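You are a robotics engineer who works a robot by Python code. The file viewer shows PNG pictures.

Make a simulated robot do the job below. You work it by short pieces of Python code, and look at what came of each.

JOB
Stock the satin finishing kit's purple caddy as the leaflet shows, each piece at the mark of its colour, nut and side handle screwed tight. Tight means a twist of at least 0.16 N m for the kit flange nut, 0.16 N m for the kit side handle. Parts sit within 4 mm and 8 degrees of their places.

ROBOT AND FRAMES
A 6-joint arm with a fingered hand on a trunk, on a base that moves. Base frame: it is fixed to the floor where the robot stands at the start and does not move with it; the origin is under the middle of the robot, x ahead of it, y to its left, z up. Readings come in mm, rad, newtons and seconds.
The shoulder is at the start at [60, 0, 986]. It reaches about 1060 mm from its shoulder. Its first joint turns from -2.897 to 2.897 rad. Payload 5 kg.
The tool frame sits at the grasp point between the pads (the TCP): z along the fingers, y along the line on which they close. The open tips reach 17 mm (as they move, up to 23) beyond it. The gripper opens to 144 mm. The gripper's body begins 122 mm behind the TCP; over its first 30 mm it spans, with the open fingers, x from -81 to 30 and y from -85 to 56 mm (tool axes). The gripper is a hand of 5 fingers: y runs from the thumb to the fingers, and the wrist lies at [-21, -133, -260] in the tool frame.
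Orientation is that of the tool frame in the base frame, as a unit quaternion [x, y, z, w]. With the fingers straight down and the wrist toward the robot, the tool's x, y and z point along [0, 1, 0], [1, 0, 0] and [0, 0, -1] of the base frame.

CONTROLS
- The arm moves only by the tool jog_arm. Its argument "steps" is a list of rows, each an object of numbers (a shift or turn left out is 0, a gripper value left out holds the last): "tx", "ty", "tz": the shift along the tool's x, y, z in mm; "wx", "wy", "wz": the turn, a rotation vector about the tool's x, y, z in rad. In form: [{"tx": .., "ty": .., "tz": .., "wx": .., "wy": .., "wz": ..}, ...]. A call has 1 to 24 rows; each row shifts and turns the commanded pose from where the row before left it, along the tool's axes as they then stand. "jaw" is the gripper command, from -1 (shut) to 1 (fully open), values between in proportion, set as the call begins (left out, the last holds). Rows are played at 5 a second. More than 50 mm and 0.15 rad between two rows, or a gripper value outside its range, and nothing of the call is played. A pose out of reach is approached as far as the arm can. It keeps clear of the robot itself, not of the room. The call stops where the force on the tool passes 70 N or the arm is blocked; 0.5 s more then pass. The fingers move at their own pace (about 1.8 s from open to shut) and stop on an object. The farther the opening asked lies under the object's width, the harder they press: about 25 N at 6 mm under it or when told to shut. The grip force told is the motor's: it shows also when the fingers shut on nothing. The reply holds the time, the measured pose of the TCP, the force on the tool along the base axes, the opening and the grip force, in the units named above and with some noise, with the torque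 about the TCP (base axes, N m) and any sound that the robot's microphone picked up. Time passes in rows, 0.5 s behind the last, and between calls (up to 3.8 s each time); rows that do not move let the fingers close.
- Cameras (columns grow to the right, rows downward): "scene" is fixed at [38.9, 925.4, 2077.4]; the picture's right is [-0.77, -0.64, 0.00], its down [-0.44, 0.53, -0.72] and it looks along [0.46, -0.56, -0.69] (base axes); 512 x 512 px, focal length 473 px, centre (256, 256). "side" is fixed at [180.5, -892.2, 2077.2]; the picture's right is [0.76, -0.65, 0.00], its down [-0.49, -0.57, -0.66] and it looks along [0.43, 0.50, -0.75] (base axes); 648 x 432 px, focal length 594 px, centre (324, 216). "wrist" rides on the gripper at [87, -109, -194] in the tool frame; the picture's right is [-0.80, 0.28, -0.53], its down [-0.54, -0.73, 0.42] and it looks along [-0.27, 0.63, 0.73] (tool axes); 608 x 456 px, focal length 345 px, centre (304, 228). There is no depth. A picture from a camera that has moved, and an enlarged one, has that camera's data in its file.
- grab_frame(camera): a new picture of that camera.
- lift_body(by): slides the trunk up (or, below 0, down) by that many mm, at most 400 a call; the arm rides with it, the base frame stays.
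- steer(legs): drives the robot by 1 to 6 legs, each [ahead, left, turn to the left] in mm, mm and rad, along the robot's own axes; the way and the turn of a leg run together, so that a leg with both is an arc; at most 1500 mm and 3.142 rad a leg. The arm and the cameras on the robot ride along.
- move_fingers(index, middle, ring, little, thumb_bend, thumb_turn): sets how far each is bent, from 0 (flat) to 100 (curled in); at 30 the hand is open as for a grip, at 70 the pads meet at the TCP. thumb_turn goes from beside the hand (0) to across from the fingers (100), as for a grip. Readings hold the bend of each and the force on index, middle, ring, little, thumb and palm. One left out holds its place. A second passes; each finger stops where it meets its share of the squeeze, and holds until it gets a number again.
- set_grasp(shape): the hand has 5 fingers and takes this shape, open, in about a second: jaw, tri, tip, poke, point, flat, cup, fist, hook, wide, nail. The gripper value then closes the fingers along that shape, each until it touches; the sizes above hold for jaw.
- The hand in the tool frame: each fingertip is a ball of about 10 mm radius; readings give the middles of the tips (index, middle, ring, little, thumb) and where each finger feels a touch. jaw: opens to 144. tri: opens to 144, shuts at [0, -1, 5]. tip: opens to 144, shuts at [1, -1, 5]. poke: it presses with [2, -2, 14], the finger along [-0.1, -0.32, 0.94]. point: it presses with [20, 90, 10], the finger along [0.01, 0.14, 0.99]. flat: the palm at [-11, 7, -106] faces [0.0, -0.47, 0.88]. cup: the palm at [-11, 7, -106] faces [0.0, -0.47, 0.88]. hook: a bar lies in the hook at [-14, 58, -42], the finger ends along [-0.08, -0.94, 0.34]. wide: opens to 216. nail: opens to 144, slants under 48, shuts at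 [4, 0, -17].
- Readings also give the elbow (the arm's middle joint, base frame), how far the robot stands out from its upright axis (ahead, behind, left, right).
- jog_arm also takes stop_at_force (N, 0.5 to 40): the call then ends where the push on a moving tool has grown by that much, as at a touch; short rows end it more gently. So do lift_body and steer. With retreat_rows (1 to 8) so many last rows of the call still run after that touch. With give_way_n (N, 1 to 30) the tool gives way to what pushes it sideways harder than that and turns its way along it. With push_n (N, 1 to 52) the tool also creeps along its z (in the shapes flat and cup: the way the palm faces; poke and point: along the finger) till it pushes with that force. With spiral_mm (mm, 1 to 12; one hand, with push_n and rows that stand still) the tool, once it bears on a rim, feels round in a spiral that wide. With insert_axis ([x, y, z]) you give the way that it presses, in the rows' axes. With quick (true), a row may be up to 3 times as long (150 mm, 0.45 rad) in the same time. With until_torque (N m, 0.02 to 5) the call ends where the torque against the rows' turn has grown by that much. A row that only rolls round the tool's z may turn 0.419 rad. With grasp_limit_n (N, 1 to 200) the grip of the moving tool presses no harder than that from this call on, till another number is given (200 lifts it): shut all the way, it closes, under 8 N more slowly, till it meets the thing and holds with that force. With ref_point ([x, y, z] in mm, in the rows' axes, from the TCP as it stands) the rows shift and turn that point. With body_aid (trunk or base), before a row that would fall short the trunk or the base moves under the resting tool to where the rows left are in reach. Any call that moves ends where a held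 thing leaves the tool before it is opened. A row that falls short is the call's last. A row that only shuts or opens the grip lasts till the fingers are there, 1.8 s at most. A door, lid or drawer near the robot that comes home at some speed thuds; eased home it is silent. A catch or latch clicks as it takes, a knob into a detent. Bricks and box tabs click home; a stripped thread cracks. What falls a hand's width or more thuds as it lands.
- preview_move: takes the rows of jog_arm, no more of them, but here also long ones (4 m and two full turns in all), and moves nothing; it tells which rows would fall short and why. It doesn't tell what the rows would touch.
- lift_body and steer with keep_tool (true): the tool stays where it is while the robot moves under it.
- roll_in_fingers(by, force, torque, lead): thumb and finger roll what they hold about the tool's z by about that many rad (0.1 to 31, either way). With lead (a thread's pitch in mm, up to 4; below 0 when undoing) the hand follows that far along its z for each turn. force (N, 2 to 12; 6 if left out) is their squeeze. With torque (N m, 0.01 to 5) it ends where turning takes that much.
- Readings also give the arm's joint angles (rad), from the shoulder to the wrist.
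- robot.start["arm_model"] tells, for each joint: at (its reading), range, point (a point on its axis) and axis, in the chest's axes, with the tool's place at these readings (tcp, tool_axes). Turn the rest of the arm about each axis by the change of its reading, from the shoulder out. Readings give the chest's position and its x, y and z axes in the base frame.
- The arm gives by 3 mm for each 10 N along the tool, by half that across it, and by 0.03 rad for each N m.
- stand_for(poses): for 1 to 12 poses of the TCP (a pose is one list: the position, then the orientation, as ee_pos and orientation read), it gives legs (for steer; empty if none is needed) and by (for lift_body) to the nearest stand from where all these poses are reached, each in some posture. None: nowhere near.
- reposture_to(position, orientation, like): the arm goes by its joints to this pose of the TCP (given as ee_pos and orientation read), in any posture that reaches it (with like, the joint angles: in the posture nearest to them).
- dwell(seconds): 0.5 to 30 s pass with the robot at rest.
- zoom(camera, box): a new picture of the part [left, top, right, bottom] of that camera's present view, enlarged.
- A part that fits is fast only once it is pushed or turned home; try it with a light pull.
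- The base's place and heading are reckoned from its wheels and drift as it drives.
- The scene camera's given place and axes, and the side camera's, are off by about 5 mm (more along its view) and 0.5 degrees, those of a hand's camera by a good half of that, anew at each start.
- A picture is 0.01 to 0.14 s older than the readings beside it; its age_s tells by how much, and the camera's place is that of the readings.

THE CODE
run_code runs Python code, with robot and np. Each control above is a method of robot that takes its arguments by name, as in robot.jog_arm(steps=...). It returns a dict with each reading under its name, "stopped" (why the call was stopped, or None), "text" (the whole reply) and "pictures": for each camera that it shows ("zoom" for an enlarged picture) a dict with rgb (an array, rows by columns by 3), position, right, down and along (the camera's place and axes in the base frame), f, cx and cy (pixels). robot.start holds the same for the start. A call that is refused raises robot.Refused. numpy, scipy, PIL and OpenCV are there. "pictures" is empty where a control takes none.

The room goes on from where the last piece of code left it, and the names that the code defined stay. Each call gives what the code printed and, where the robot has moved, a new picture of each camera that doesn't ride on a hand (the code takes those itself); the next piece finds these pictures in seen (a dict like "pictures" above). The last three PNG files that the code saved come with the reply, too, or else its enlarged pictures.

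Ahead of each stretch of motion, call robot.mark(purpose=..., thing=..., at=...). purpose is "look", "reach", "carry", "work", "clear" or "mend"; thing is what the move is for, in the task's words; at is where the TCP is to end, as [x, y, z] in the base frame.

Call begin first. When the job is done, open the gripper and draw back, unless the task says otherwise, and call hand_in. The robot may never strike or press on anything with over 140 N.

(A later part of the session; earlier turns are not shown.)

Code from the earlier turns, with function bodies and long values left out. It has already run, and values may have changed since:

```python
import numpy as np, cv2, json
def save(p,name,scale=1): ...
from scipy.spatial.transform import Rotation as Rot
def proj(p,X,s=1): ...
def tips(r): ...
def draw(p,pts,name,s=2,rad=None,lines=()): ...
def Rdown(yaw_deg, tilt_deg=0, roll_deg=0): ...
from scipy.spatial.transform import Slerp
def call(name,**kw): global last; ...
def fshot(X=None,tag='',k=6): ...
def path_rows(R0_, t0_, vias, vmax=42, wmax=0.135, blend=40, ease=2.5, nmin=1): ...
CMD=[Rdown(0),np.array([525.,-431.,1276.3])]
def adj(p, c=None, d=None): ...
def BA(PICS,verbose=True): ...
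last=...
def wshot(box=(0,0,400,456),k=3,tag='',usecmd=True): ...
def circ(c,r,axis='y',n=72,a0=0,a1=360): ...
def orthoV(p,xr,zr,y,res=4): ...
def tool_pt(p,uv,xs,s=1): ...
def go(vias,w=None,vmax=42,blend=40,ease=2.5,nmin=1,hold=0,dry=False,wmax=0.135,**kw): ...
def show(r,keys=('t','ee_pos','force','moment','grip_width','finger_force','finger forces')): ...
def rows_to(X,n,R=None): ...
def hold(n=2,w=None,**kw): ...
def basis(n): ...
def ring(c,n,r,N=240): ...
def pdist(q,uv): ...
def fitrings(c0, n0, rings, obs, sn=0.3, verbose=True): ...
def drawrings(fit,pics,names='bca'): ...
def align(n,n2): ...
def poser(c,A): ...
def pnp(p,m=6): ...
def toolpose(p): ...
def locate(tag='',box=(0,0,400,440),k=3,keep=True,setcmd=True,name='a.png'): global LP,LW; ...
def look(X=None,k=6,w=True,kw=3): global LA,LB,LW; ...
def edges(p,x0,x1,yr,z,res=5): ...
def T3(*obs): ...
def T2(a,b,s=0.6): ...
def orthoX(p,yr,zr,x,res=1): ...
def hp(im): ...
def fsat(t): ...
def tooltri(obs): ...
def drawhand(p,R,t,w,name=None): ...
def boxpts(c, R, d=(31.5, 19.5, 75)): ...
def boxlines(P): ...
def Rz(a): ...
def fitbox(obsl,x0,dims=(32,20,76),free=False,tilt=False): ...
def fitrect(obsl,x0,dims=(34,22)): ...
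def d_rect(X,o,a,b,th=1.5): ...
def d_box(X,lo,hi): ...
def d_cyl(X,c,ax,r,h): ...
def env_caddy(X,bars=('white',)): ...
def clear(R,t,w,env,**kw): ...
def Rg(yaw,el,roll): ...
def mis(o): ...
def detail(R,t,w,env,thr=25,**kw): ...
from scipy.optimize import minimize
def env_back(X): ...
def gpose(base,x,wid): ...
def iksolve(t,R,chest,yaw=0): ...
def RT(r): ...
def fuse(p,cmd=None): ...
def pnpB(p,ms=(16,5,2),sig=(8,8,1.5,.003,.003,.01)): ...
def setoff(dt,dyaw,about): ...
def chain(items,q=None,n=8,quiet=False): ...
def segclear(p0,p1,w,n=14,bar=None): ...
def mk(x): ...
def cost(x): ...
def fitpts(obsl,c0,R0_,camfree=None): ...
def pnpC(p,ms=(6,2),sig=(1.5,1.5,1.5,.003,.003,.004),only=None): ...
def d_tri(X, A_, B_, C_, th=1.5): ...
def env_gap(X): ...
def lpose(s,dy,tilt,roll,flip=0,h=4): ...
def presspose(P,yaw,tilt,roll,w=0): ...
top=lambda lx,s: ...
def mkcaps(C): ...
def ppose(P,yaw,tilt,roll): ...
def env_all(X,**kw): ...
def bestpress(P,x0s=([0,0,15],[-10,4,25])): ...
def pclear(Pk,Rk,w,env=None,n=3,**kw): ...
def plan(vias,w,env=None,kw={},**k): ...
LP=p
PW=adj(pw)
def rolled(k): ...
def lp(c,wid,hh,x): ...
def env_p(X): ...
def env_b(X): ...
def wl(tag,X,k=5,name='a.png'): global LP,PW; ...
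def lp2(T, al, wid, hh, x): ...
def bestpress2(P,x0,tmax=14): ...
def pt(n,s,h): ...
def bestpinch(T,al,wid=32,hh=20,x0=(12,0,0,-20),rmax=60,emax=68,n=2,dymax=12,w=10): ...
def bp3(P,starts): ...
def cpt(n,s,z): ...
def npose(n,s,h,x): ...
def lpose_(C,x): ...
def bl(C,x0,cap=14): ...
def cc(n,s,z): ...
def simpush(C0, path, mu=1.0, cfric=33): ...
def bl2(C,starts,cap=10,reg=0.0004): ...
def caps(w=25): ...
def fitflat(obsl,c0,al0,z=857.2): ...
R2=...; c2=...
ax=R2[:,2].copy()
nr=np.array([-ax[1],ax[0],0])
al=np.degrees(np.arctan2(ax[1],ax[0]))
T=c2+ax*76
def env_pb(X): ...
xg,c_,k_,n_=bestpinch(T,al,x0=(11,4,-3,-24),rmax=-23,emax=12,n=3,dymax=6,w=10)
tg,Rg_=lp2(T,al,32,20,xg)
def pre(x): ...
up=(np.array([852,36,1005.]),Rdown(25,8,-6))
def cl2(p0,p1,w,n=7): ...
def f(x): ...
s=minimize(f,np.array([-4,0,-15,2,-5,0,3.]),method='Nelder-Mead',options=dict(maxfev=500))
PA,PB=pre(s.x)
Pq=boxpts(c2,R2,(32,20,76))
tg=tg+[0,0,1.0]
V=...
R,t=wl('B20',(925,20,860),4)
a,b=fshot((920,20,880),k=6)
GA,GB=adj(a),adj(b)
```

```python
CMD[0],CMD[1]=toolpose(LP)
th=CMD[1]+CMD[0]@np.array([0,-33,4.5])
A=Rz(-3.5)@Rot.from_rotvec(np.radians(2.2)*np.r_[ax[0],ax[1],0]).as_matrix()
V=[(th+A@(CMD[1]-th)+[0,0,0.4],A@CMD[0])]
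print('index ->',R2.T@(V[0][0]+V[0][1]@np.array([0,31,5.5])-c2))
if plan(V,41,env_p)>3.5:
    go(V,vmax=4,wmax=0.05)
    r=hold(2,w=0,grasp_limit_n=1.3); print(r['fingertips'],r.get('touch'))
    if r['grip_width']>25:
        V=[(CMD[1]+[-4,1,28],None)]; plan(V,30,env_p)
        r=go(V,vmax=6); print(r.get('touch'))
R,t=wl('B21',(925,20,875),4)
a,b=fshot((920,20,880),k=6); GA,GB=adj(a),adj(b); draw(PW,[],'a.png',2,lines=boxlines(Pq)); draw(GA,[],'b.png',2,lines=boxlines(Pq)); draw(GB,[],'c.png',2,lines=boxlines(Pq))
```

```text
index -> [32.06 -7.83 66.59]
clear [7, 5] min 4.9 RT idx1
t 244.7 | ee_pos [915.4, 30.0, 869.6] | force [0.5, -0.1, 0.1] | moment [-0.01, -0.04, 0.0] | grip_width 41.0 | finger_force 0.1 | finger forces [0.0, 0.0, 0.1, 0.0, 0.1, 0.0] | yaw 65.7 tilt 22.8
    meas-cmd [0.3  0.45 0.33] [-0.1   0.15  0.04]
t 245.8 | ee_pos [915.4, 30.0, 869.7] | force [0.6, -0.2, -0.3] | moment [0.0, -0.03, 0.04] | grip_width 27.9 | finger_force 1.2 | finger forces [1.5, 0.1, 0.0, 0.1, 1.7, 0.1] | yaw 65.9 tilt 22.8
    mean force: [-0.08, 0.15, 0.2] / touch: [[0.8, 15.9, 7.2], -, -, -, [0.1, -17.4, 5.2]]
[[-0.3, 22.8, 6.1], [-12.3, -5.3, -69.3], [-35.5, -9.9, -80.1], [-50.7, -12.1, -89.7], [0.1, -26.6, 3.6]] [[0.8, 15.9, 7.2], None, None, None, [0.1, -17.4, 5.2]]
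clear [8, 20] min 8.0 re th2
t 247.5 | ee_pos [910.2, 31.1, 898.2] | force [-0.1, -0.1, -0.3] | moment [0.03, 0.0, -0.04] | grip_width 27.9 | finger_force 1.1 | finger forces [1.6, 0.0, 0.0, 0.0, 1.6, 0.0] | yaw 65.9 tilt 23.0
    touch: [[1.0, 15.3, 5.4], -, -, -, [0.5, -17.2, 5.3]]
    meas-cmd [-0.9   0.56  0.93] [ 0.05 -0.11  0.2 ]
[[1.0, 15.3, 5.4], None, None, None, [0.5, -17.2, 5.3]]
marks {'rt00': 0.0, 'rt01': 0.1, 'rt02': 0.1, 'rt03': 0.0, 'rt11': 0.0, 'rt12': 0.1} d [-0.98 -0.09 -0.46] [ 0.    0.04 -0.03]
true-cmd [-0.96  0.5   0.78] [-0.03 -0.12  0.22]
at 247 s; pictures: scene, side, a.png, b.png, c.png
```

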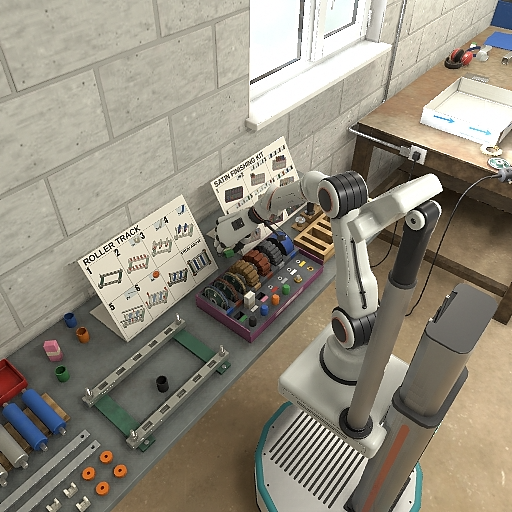

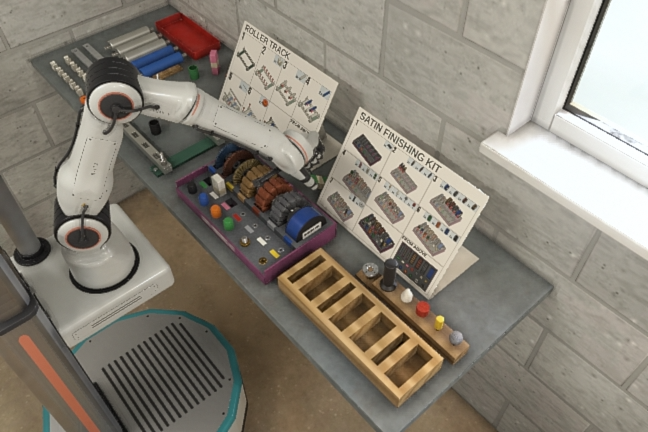

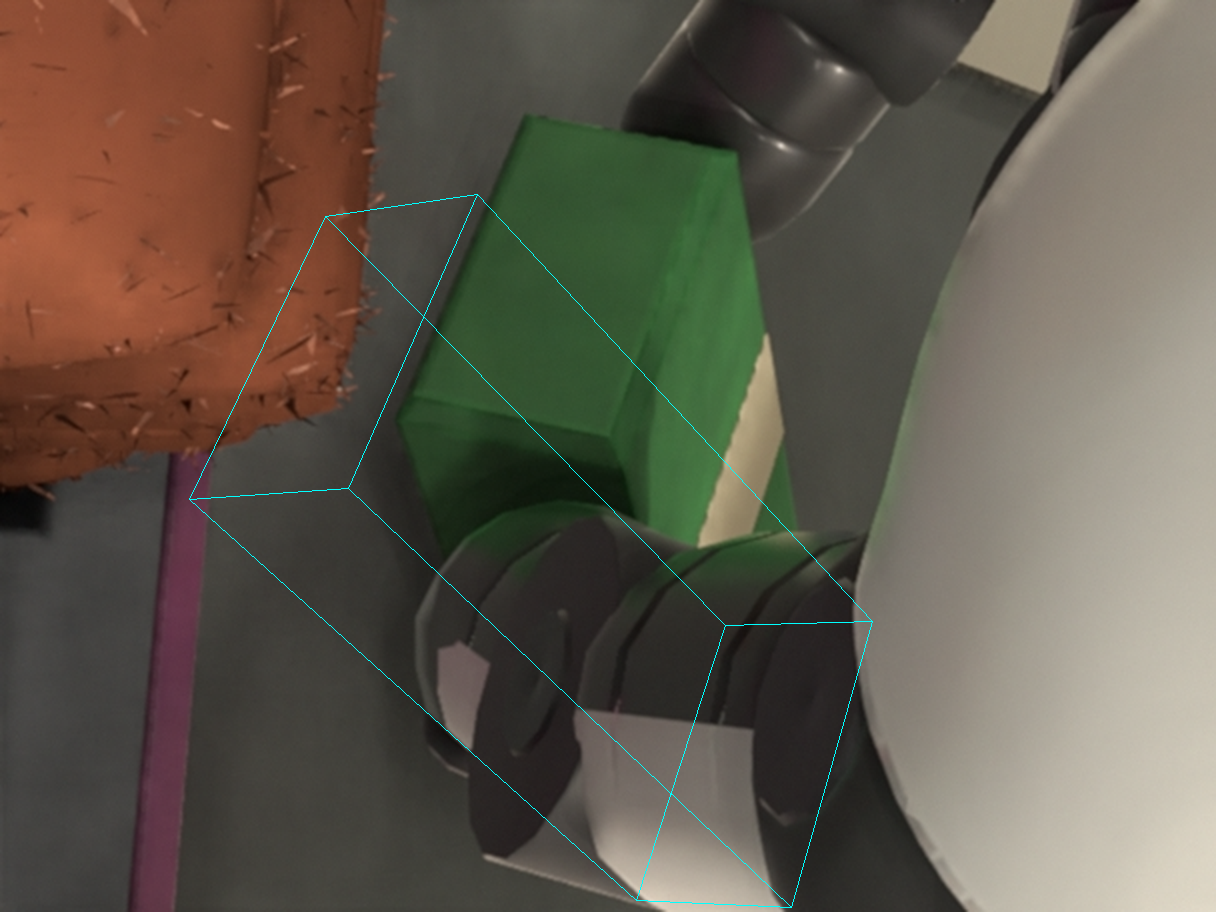

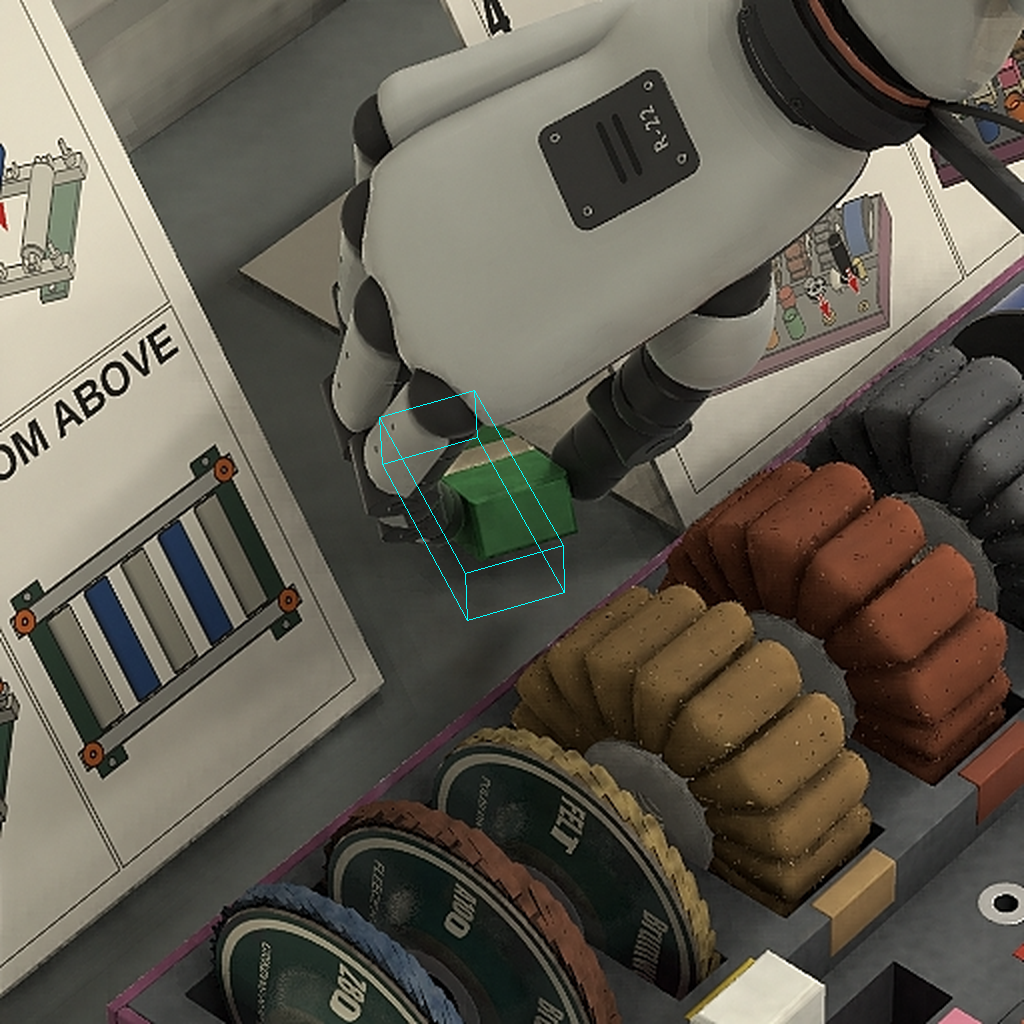

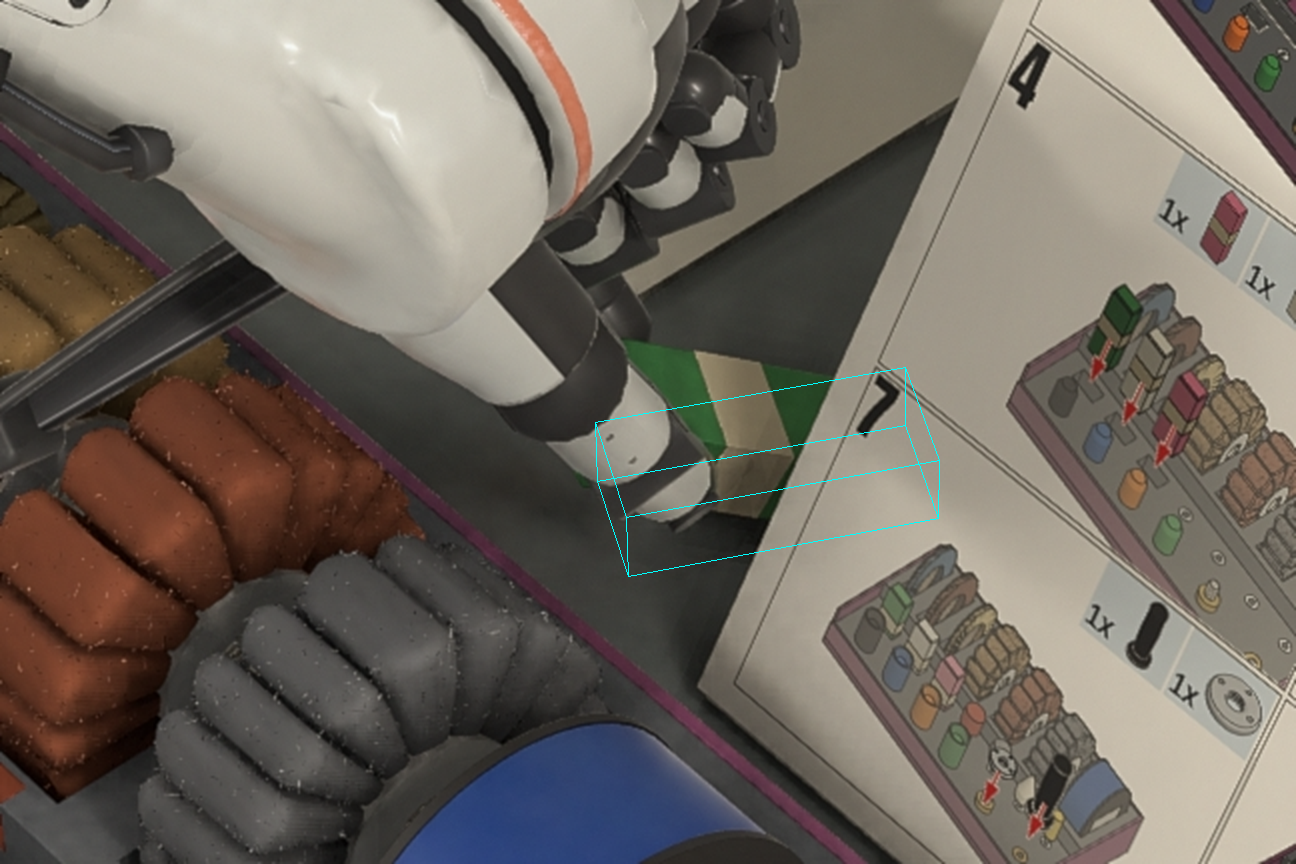

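```python
CMD[0],CMD[1]=toolpose(LP)
ow=[((16,-10,76),(738,153)),((-16,10,76),(396,419)),((16,-10,47.7),(767,333)),((16,-10,29.8),(783,432))]
oa=[((16,10,76),(481,560)),((-16,10,76),(578,532)),((-16,-10,47.7),(532,448))]
ob_=[((16,-10,47.7),(694,351)),((16,-10,29.8),(762,365)),((-16,-10,47.7),(724,445)),((-16,-10,29.8),(793,453))]
c3,R3=fitpts([(PW,2,ow),(GA,2,oa),(GB,2,ob_)],c2,Rot.from_rotvec(nr*-0.4).as_matrix()@R2)
R,t=toolpose(LP); print('incl',np.degrees(np.arcsin(R3[2,2])),[(R3.T@(t+R@np.array(last['touch'][i])-c3)).round(1) for i in(0,4)])
draw(PW,[],'a.png',2,lines=boxlines(boxpts(c3,R3,(32,20,76))))
```

```text
[961.4   0.5 855.9] [[0.439, 0.898, -0.017], [-0.413, 0.185, -0.892], [-0.798, 0.399, 0.452]] res [-0.1 -0.   0.2  0.3 -0.1 -0.  -0.   0.1 -0.6  0.5 -0.2 -0.2  0.9  0.1 -0.1 -0.1 -0.5 -0.4  0.6 -0.4  0.1  0.6]
incl 26.86594692067482 [array([16.2, -7.2, 68.8]), array([-16.3,  -6.8,  66.9])]
at 247 s; pictures: a.png
```

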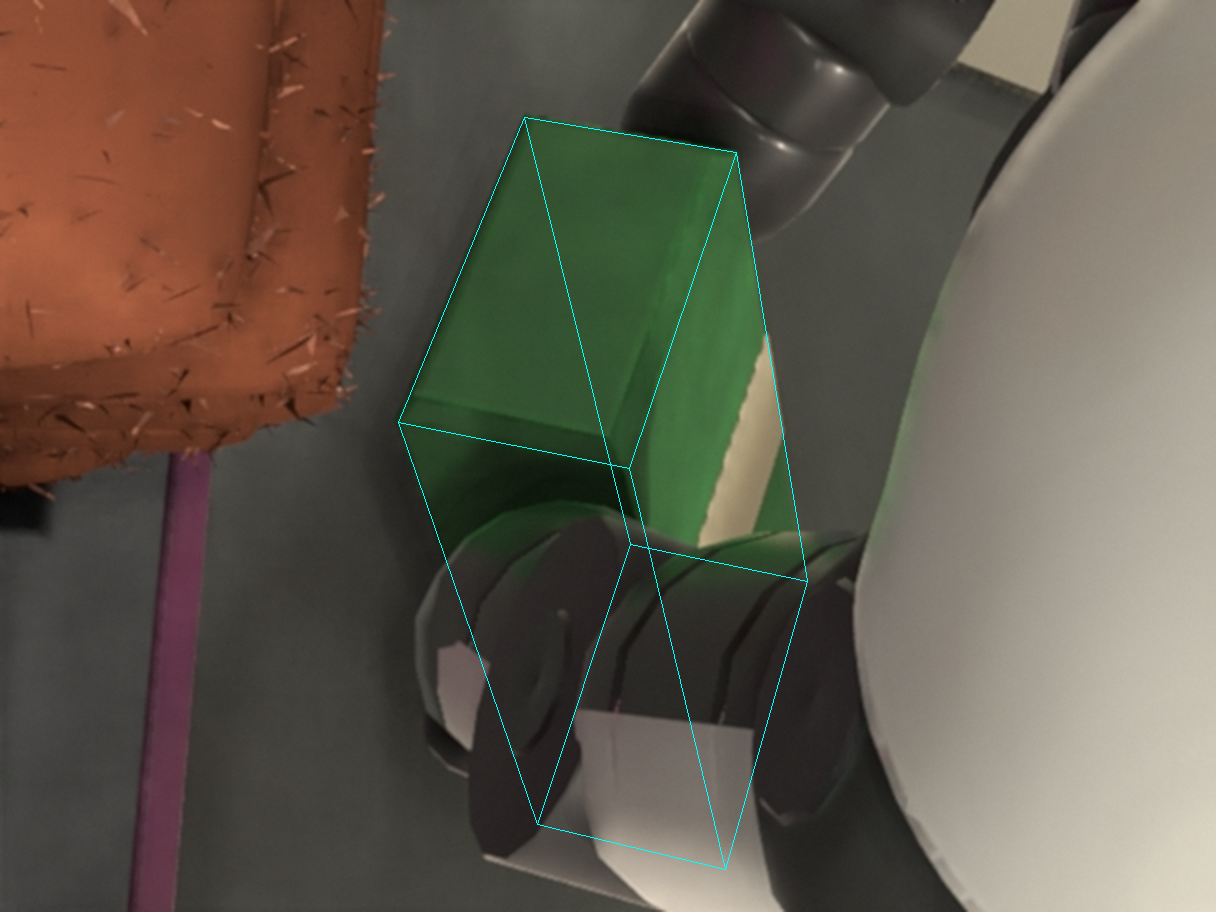

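```python
pc=CMD[1]+CMD[0]@np.array([0,0,5.]); Rn=CMD[0]@Rot.from_euler('y',-5,degrees=True).as_matrix()
pn=pc+[0,0,20]-ax*5
V=[(pn-Rn@np.array([0,0,5.]),Rn)]
if plan(V,30,env_p,vmax=4)>5: r=go(V,vmax=4,wmax=0.03); print(r.get('touch'))
R,t=wl('B22',(925,20,890),4)
a,b=fshot((920,20,890),k=6); GA,GB=adj(a),adj(b); save(a,'b.png',2); save(b,'c.png',2)
```

```text
clear [20, 21, 21, 21, 21, 21, 21, 21, 21] min 20.3 RT idx1
t 249.3 | ee_pos [913.7, 27.0, 918.7] | force [0.1, 0.5, 0.7] | moment [-0.05, 0.03, -0.01] | grip_width 27.8 | finger_force 1.5 | finger forces [1.6, 0.0, 0.0, 0.0, 1.6, 0.0] | yaw 65.9 tilt 27.8
    touch: [[0.3, 15.1, 5.1], -, -, -, [-0.4, -16.5, 4.6]]
    meas-cmd [-0.55 -1.98  0.83] [-0.11  0.24 -0.  ]
[[0.3, 15.1, 5.1], None, None, None, [-0.4, -16.5, 4.6]]
marks {'rt00': 0.1, 'rt01': 0.1, 'rt02': 0.0, 'rt03': 0.0, 'rt11': 0.0, 'rt12': 0.1, 'rt13': 0.0} d [-1.48 -0.28 -0.26] [ 0.08  0.04 -0.02]
true-cmd [-0.44 -1.75 -0.26] [-0.08  0.26  0.1 ]
at 249 s; pictures: scene, side, a.png, b.png, c.png
```

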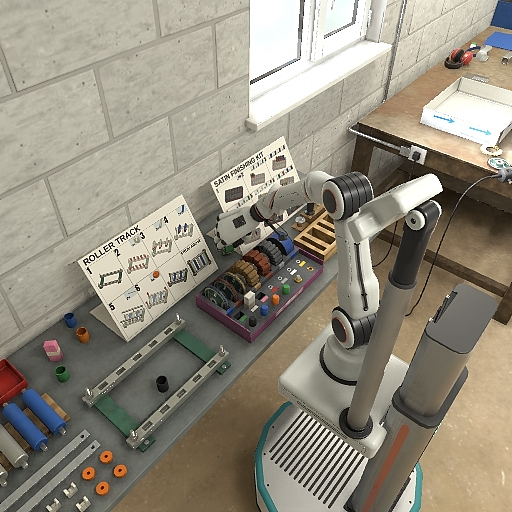

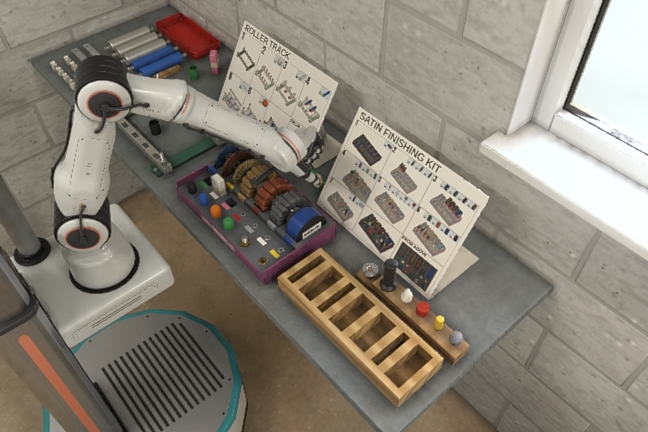

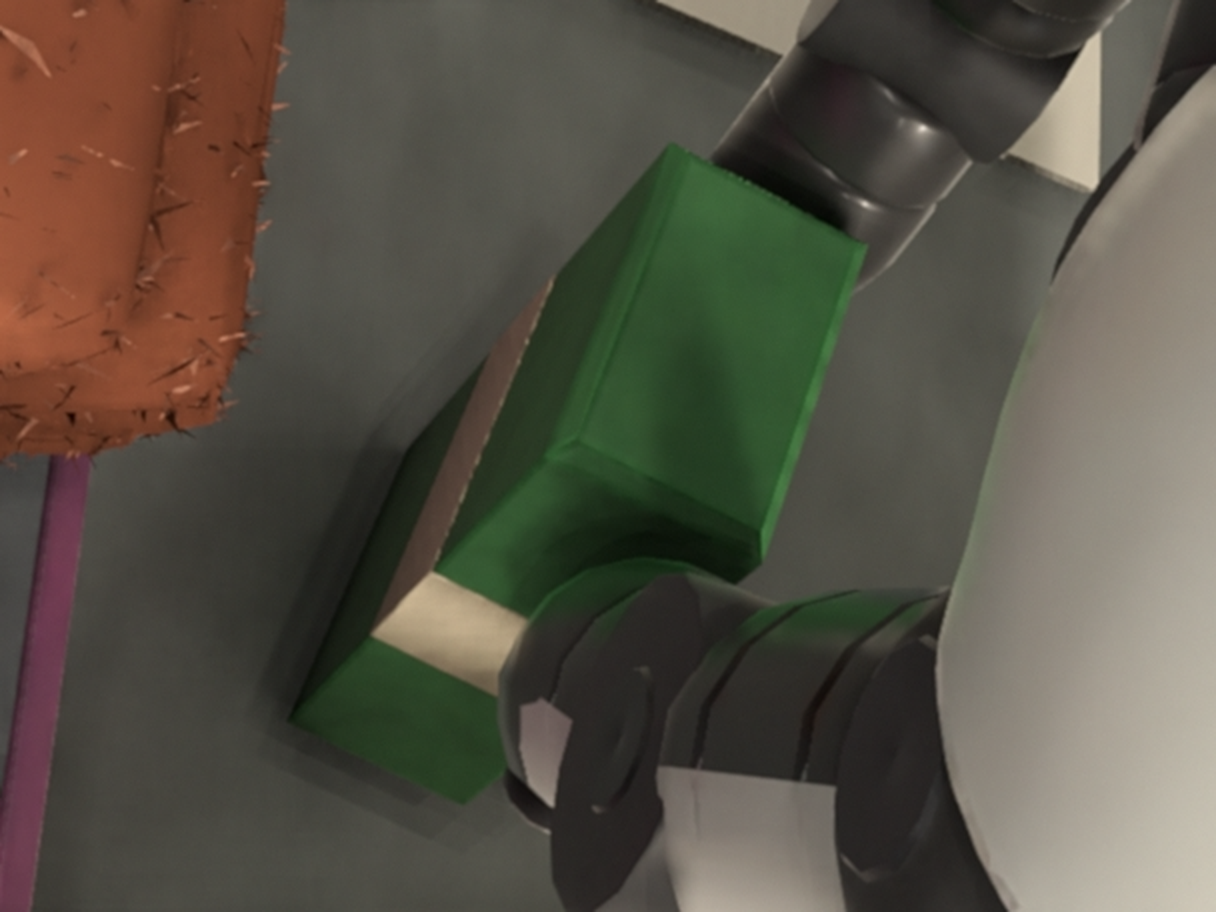

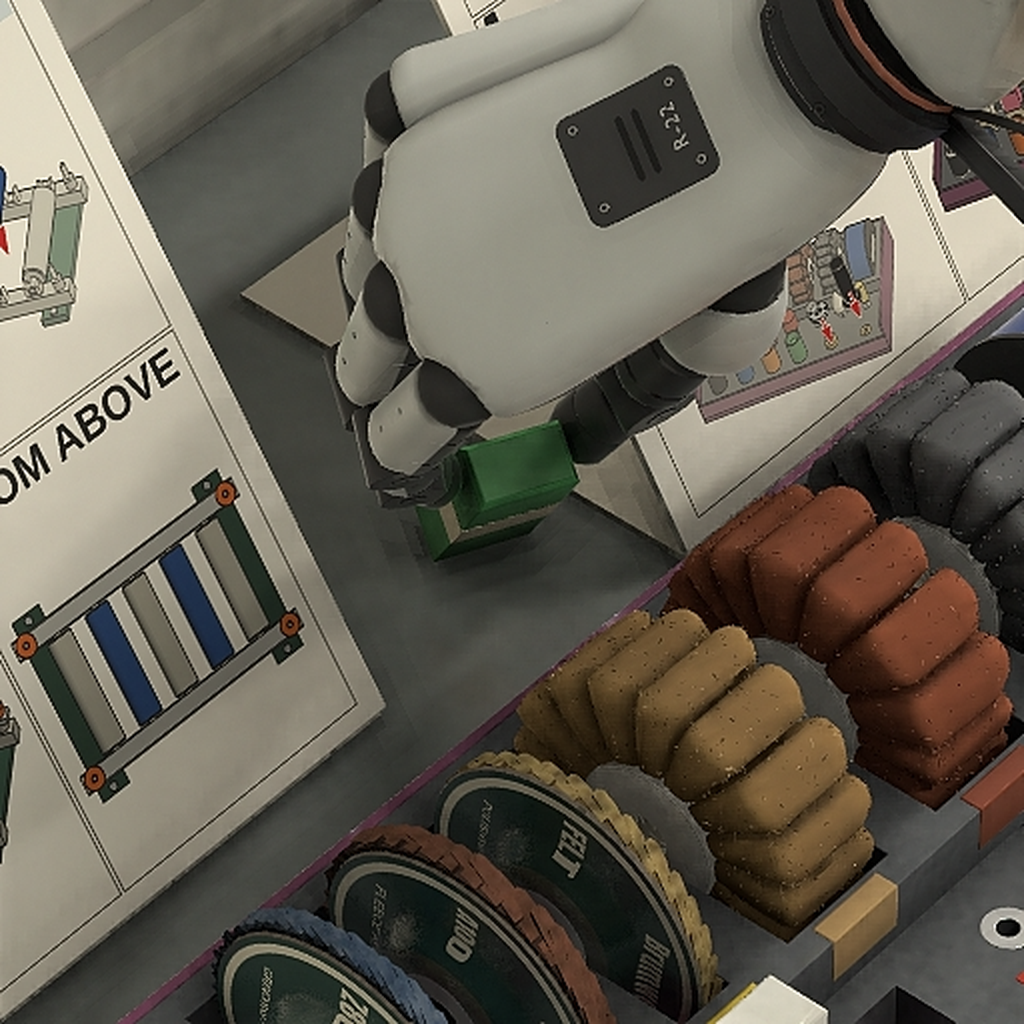

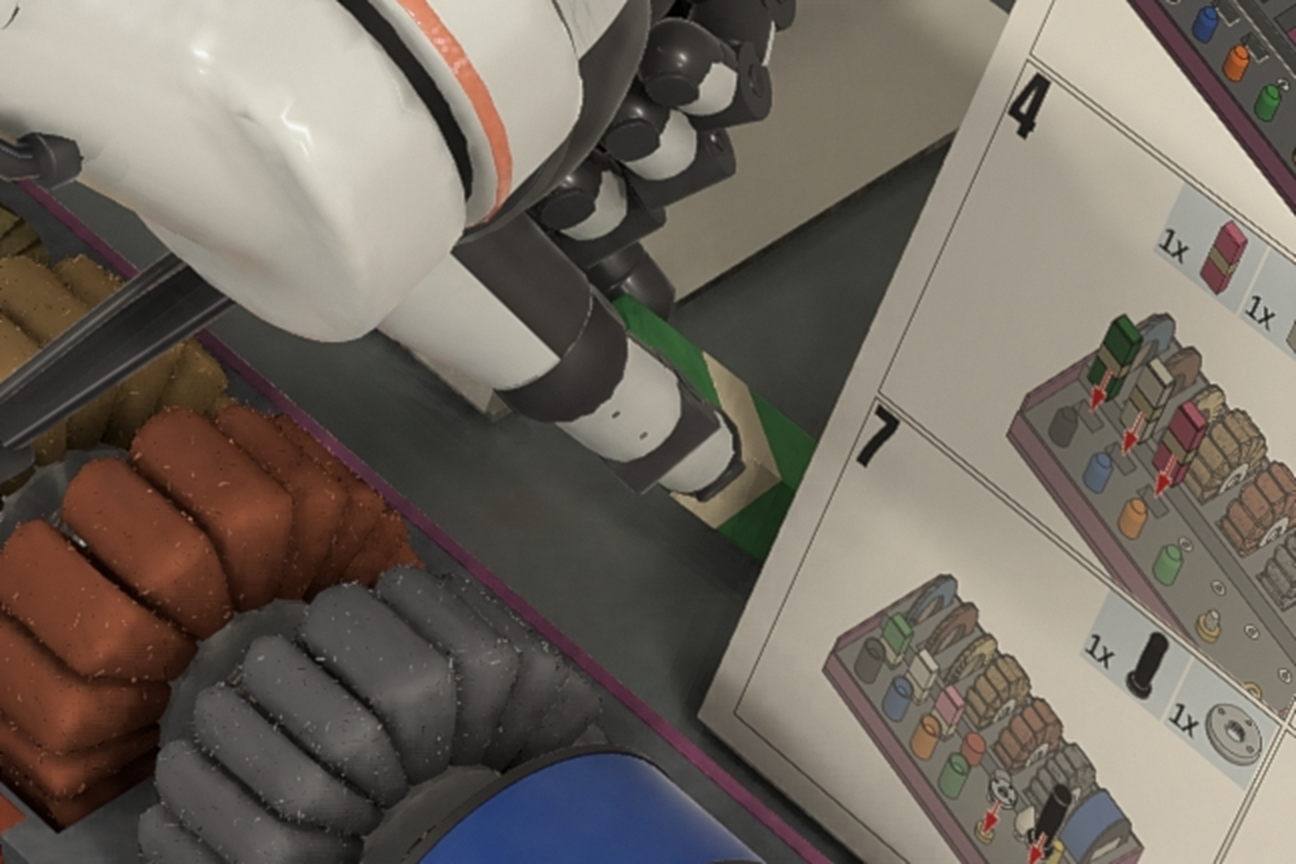

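```python
CMD[0],CMD[1]=toolpose(LP)
ow=[((16,10,76),(672,143)),((16,-10,76),(868,246)),((-16,10,0),(289,718)),((-16,-10,0),(464,804)),((16,10,47.7),(554,277)),((-16,10,47.7),(432,571)),((-16,10,29.8),(371,635))]
oa=[((16,10,0),(435,562)),((-16,10,76),(579,478)),((-16,-10,76),(557,421))]
ob_=[((16,-10,47.7),(703,353)),((16,-10,29.8),(748,385)),((-16,-10,29.8),(781,478)),((-16,10,29.8),(716,529))]
c3,R3=fitpts([(PW,2,ow),(GA,2,oa),(GB,2,ob_)],c3,Rot.from_rotvec(nr*-0.4).as_matrix()@R3)
R,t=toolpose(LP); print('incl',np.degrees(np.arcsin(R3[2,2])),[(R3.T@(t+R@np.array(last['touch'][i])-c3)).round(1) for i in(0,4)],'lowest',boxpts(c3,R3,(32,20,76))[:,2].min())
draw(PW,[],'a.png',2,lines=boxlines(boxpts(c3,R3,(32,20,76))))
BIN=(R.T@R3,R.T@(c3-t)); print(BIN)
def barpose(X,yaw,B=None):
    B=B or BIN; Rt=Rz(yaw)@B[0].T; return np.array(X,float)-Rt@B[1],Rt
for up_ in(0,5,10,15):
    t_,R_=barpose((693.7,214.3,857+up_),90.7); print(up_,t_.round(1),clear(R_,t_,36,env_caddy))
chain([((800,100,1050),barpose((0,0,0),80)[1]),barpose((693.7,214.3,930),90.7),barpose((693.7,214.3,860),90.7)])
```

```text
[946.5   6.4 853. ] [[0.43, 0.903, -0.005], [-0.73, 0.345, -0.59], [-0.531, 0.257, 0.808]] res [-0.2  0.2 -0.1  0.2 -0.2  0.6 -0.1  0.4  0.4 -0.2  0.3  0.1  0.3 -0.1 -0.4  0.6 -0.   0.9  0.1 -0.7 -0.2 -0.6 -0.3  0.2  0.1  0.3 -0.2 -0.3]
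incl 53.86505558719977 [array([16.1, -6.4, 70.1]), array([-15.4,  -7.3,  69.3])] lowest 847.0034548246437
(array([[-0.01,  0.99,  0.15],
       [ 1.  ,  0.  ,  0.04],
       [ 0.04,  0.15, -0.99]]), array([-3.42, -3.68, 74.74]))
0 [701.2 215.3 931.5] (np.float64(-3.2840394636354304), 'white', 3)
5 [701.2 215.3 936.5] (np.float64(-0.9996213013937716), 'white', 3)
10 [701.2 215.3 941.5] (np.float64(1.2124440232220053), 'white', 3)
15 [701.2 215.3 946.5] (np.float64(3.4088770792463183), 'white', 3)
[ 800  100 1050] [ 0.35  0.28  1.63  0.05  1.86 -2.42] err 0.0 0.0 minbend 0.97
[ 701.  215. 1005.] [ 0.14  0.05  2.03  0.16  1.66 -2.42] err 0.0 0.0 minbend 1.66
[701. 215. 935.] [ 0.14  0.15  2.1   0.26  1.49 -2.46] err 0.0 0.0 minbend 1.49
at 249 s; pictures: a.png
```

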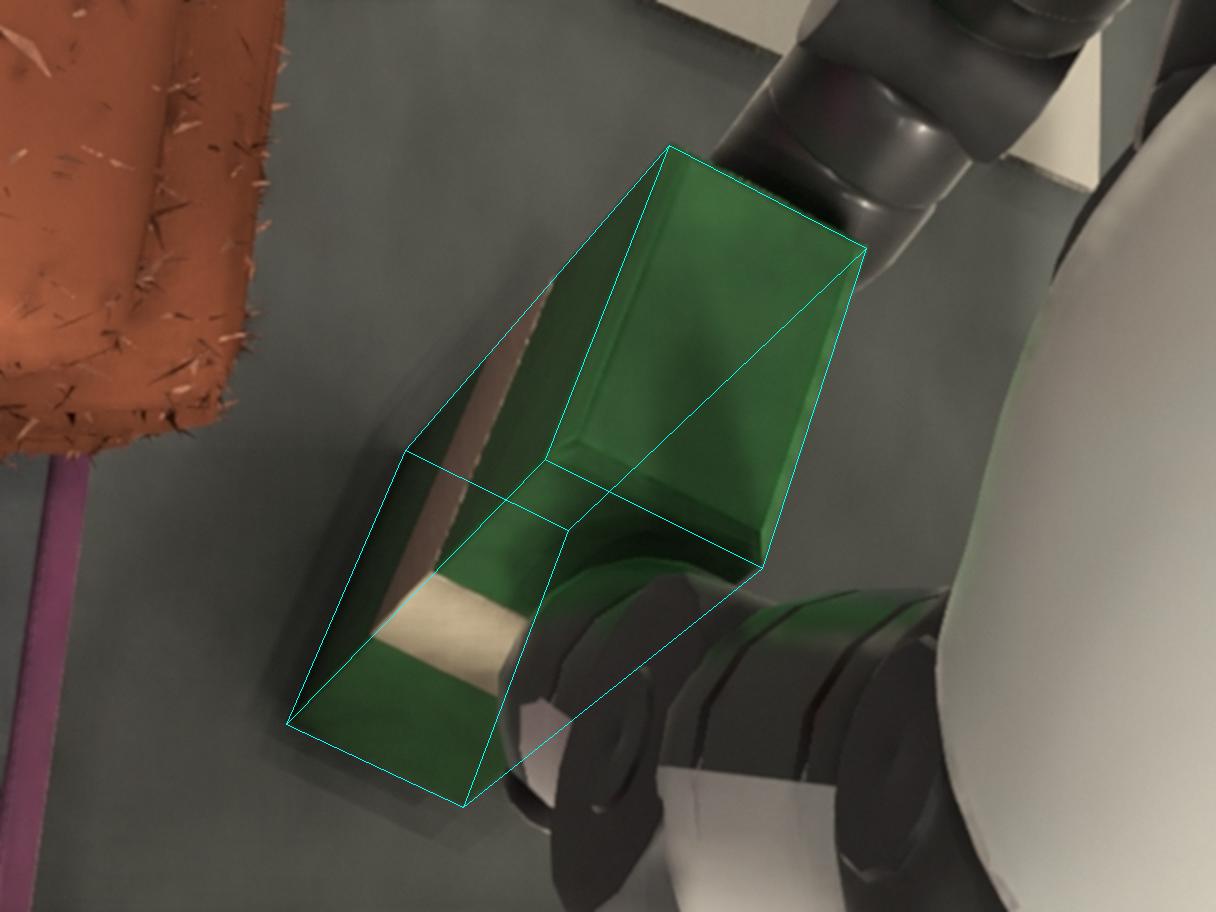

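```python
r=hold(1,w=0,grasp_limit_n=12); print(r.get('touch'))
robot.mark(purpose='carry',thing='green bar',at=[701,215,940])
Rm=Rdown(75,0,-10)
V=[(np.array([895,34,990.]),Rdown(68,0,-22)),(np.array([862,55,1068.]),Rm),barpose((696,208,990),90.7),barpose((693.7,214.3,892),90.7)]
def barclear(V,env=env_p,**k):
    rows,Pk,Rk=path_rows(CMD[0],CMD[1],V,k.get('vmax',42),0.135,k.get('blend',40),2.5); out=[]
    g=np.array([[i,j,z] for i in(-16,0,16) for j in(-10,10) for z in(0,20,40,60)],float)
    for P_,R_ in zip(Pk,Rk.as_matrix()):
        X=(g@BIN[0].T+BIN[1])@R_.T+P_; d=env(X); d.pop('bench',None); out.append(round(min(v.min() for v in d.values())))
    print('bar',out); return min(out)
if r['grip_width']>25 and plan(V,30,env_p,vmax=36,blend=30)>6 and barclear(V,vmax=36,blend=30)>6:
    go(V,vmax=36,blend=30,ease=3)
    R,t=wl('B23',(694,214,905),3); CMD[0],CMD[1]=R,t
    a,b=fshot((694,214,905)); LA,LB=adj(a),adj(b); save(a,'b.png',2); save(b,'c.png',2)
    Pp=boxpts(t+R@BIN[1],R@BIN[0],(32,20,76))
    for p in(LA,LB,PW): print(proj(p,Pp,2).round().tolist())
```

```text
t 249.9 | ee_pos [913.8, 27.1, 918.8] | force [-0.2, 0.1, -0.3] | moment [-0.01, 0.0, -0.02] | grip_width 26.8 | finger_force 12.0 | finger forces [10.2, 0.0, 0.1, 0.1, 10.1, 0.1] | yaw 65.9 tilt 27.8
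    mean force: [0.12, 0.08, -0.77] / touch: [[-0.1, 15.0, 5.0], -, -, -, [-0.1, -17.4, 4.1]]
[[-0.1, 15.0, 5.0], None, None, None, [-0.1, -17.4, 4.1]]
clear [19, 25, 40, 63, 76, 94, 99, 91, 87, 87, 94, 97, 81, 53, 31, 21] min 19.5 SF th0
bar [28, 27, 26, 28, 51, 59, 51, 36, 29, 33, 34, 46, 38, 20, 13, 11]
t 253.6 | ee_pos [701.6, 219.3, 965.8] | force [-0.7, -0.6, 0.5] | moment [-0.05, -0.01, 0.03] | grip_width 26.2 | finger_force 11.6 | finger forces [10.9, 0.0, 0.0, 0.0, 10.7, 0.1] | yaw 90.7 tilt 8.8
    touch: [[0.5, 14.8, 4.9], -, -, -, [-0.2, -17.0, 4.5]]
    meas-cmd [-0.49  0.65 -0.73] [-0.17  0.18 -0.2 ]
marks {'tag_green': 0.1, 'tag_white': 0.1} d [ 0.86 -1.09  0.48] [-0.04 -0.06 -0.08]
true-cmd [ 2.34  0.34 -0.75] [-0.23  0.04 -0.28]
[[498.0, 471.0], [419.0, 542.0], [475.0, 580.0], [554.0, 508.0], [493.0, 283.0], [411.0, 355.0], [469.0, 393.0], [551.0, 320.0]]
[[768.0, 481.0], [691.0, 408.0], [620.0, 448.0], [696.0, 521.0], [719.0, 243.0], [640.0, 170.0], [566.0, 210.0], [644.0, 283.0]]
[[613.0, 628.0], [692.0, 421.0], [570.0, 360.0], [480.0, 566.0], [837.0, 449.0], [915.0, 209.0], [767.0, 132.0], [674.0, 368.0]]
at 254 s; pictures: scene, side, a.png, b.png, c.png
```

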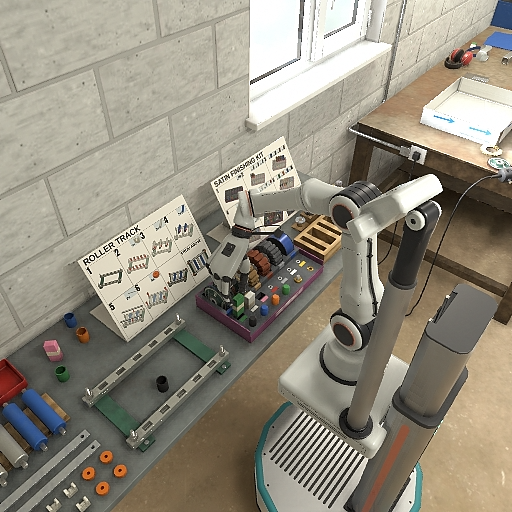

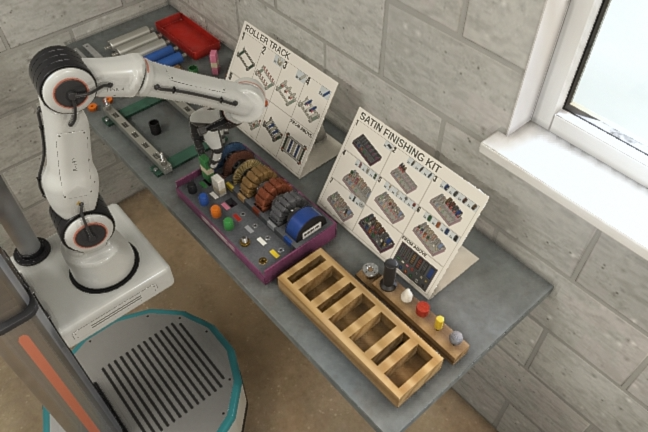

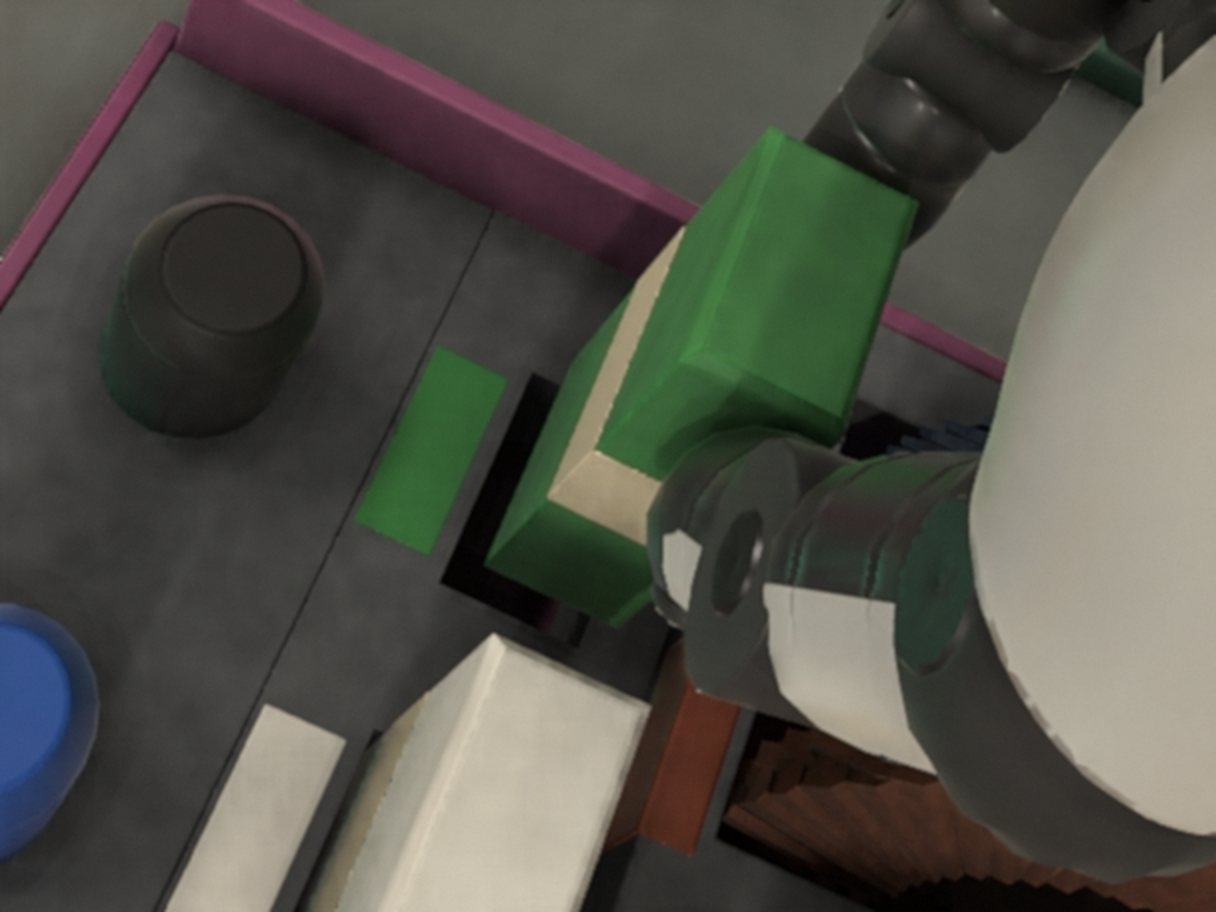

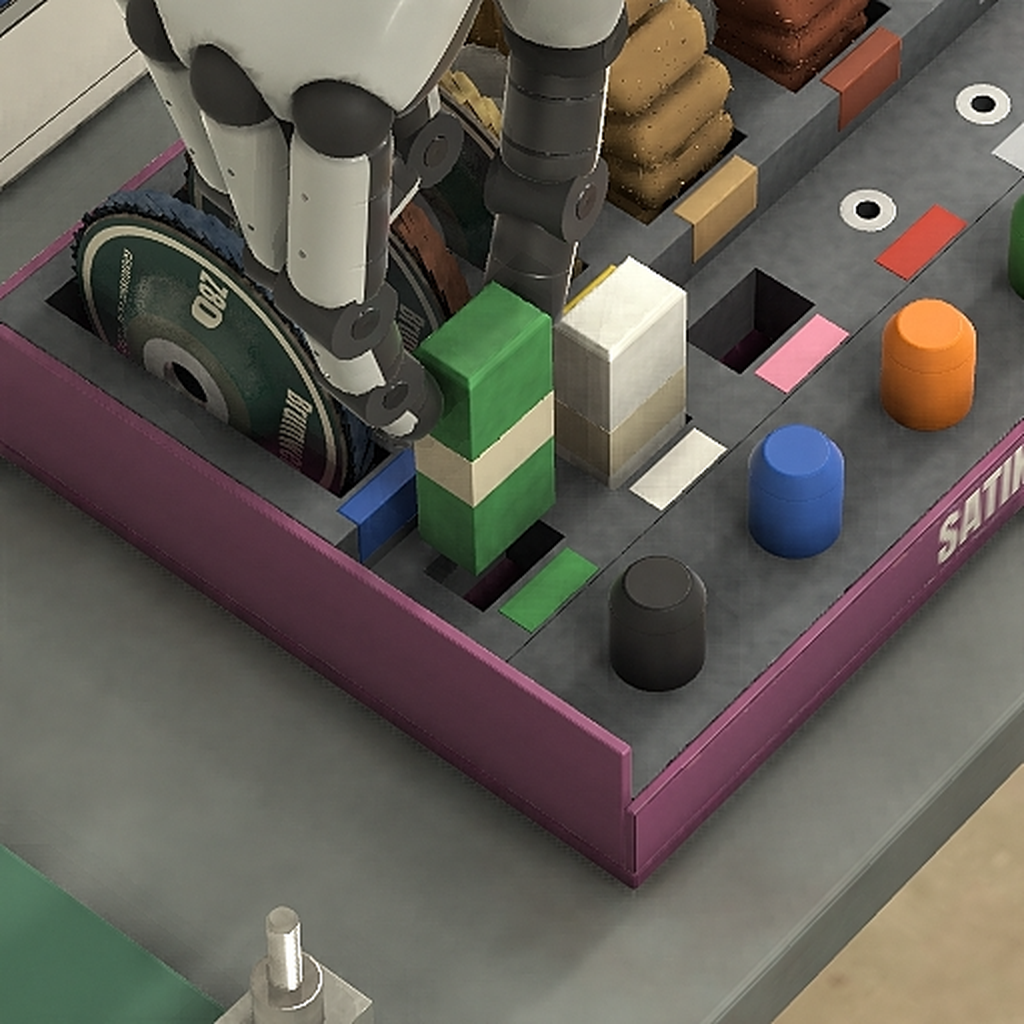

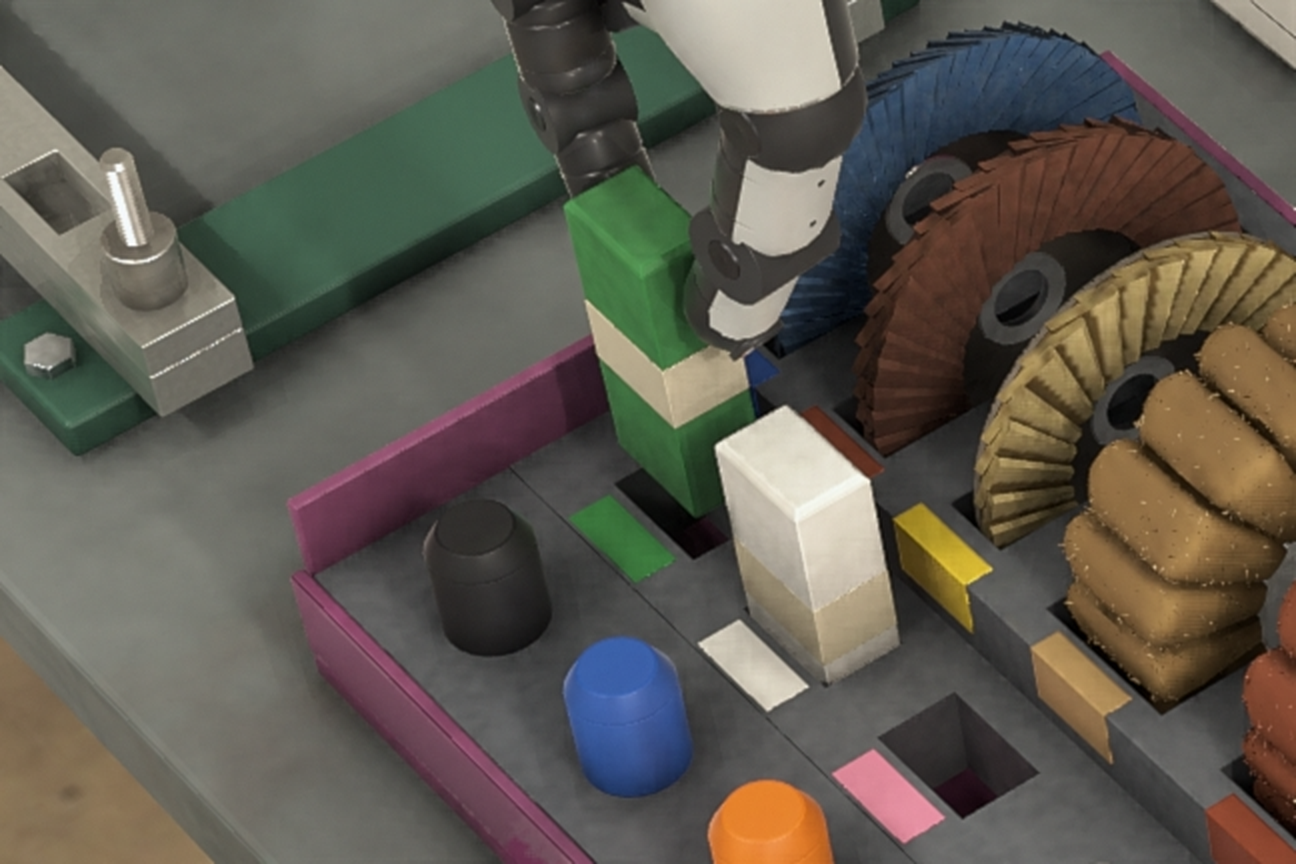

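```python
import inspect
pk=fitrect([(LA,[(1,(425,572)),(2,(483,611)),(3,(562,537))]),(LB,[(2,(615,484)),(3,(695,559))]),(PW,[(2,(533,374)),(3,(441,583)),(0,(576,647))])],[694,214,881,90.6])
ob=[(LA,[(1,(419,536)),(2,(476,576)),(3,(555,504)),(4,(494,281)),(7,(552,318))]),(LB,[(2,(619,443)),(3,(697,518)),(6,(565,206)),(5,(637,166))]),(PW,[(3,(486,566)),(0,(616,627)),(6,(770,126)),(5,(919,203))])]
x,(P,Rb)=fitbox(ob,[696,214,893,90.6],free=True,tilt=True)
x2,(P2,Rb2)=fitbox(ob,[696,214,893,90.6],free=False,tilt=True)
```

```text
pocket [693.69 214.34 880.84  90.87  32.97  20.69] res [-0.2  0.   0.   0.1  0.3 -0.1  0.2 -0.  -0.   0.1 -0.1  0.1  0.1 -0.  -0.  -0.3]
[696.15 214.07 892.93  90.24  -0.54  -0.32  32.08  19.89  75.62] res [ 0.   0.4 -0.2 -0.1 -0.1 -0.3 -0.  -0.2 -0.  -0.1  0.3  0.1 -0.2 -0.3 -0.2  0.   0.2  0.1 -0.3 -0.1  0.   0.1 -0.  -0.  -0.2 -0. ]
[696.21 214.07 892.76  90.21  -0.5   -0.4   32.    20.    76.  ] res [-0.1  0.4 -0.2  0.  -0.1 -0.1 -0.  -0.4  0.  -0.1  0.4  0.3 -0.2 -0.2 -0.3 -0.   0.3 -0.  -0.3 -0.1  0.1  0.2 -0.1 -0.1 -0.1 -0. ]
at 254 s; pictures: none, as the robot has not moved
```

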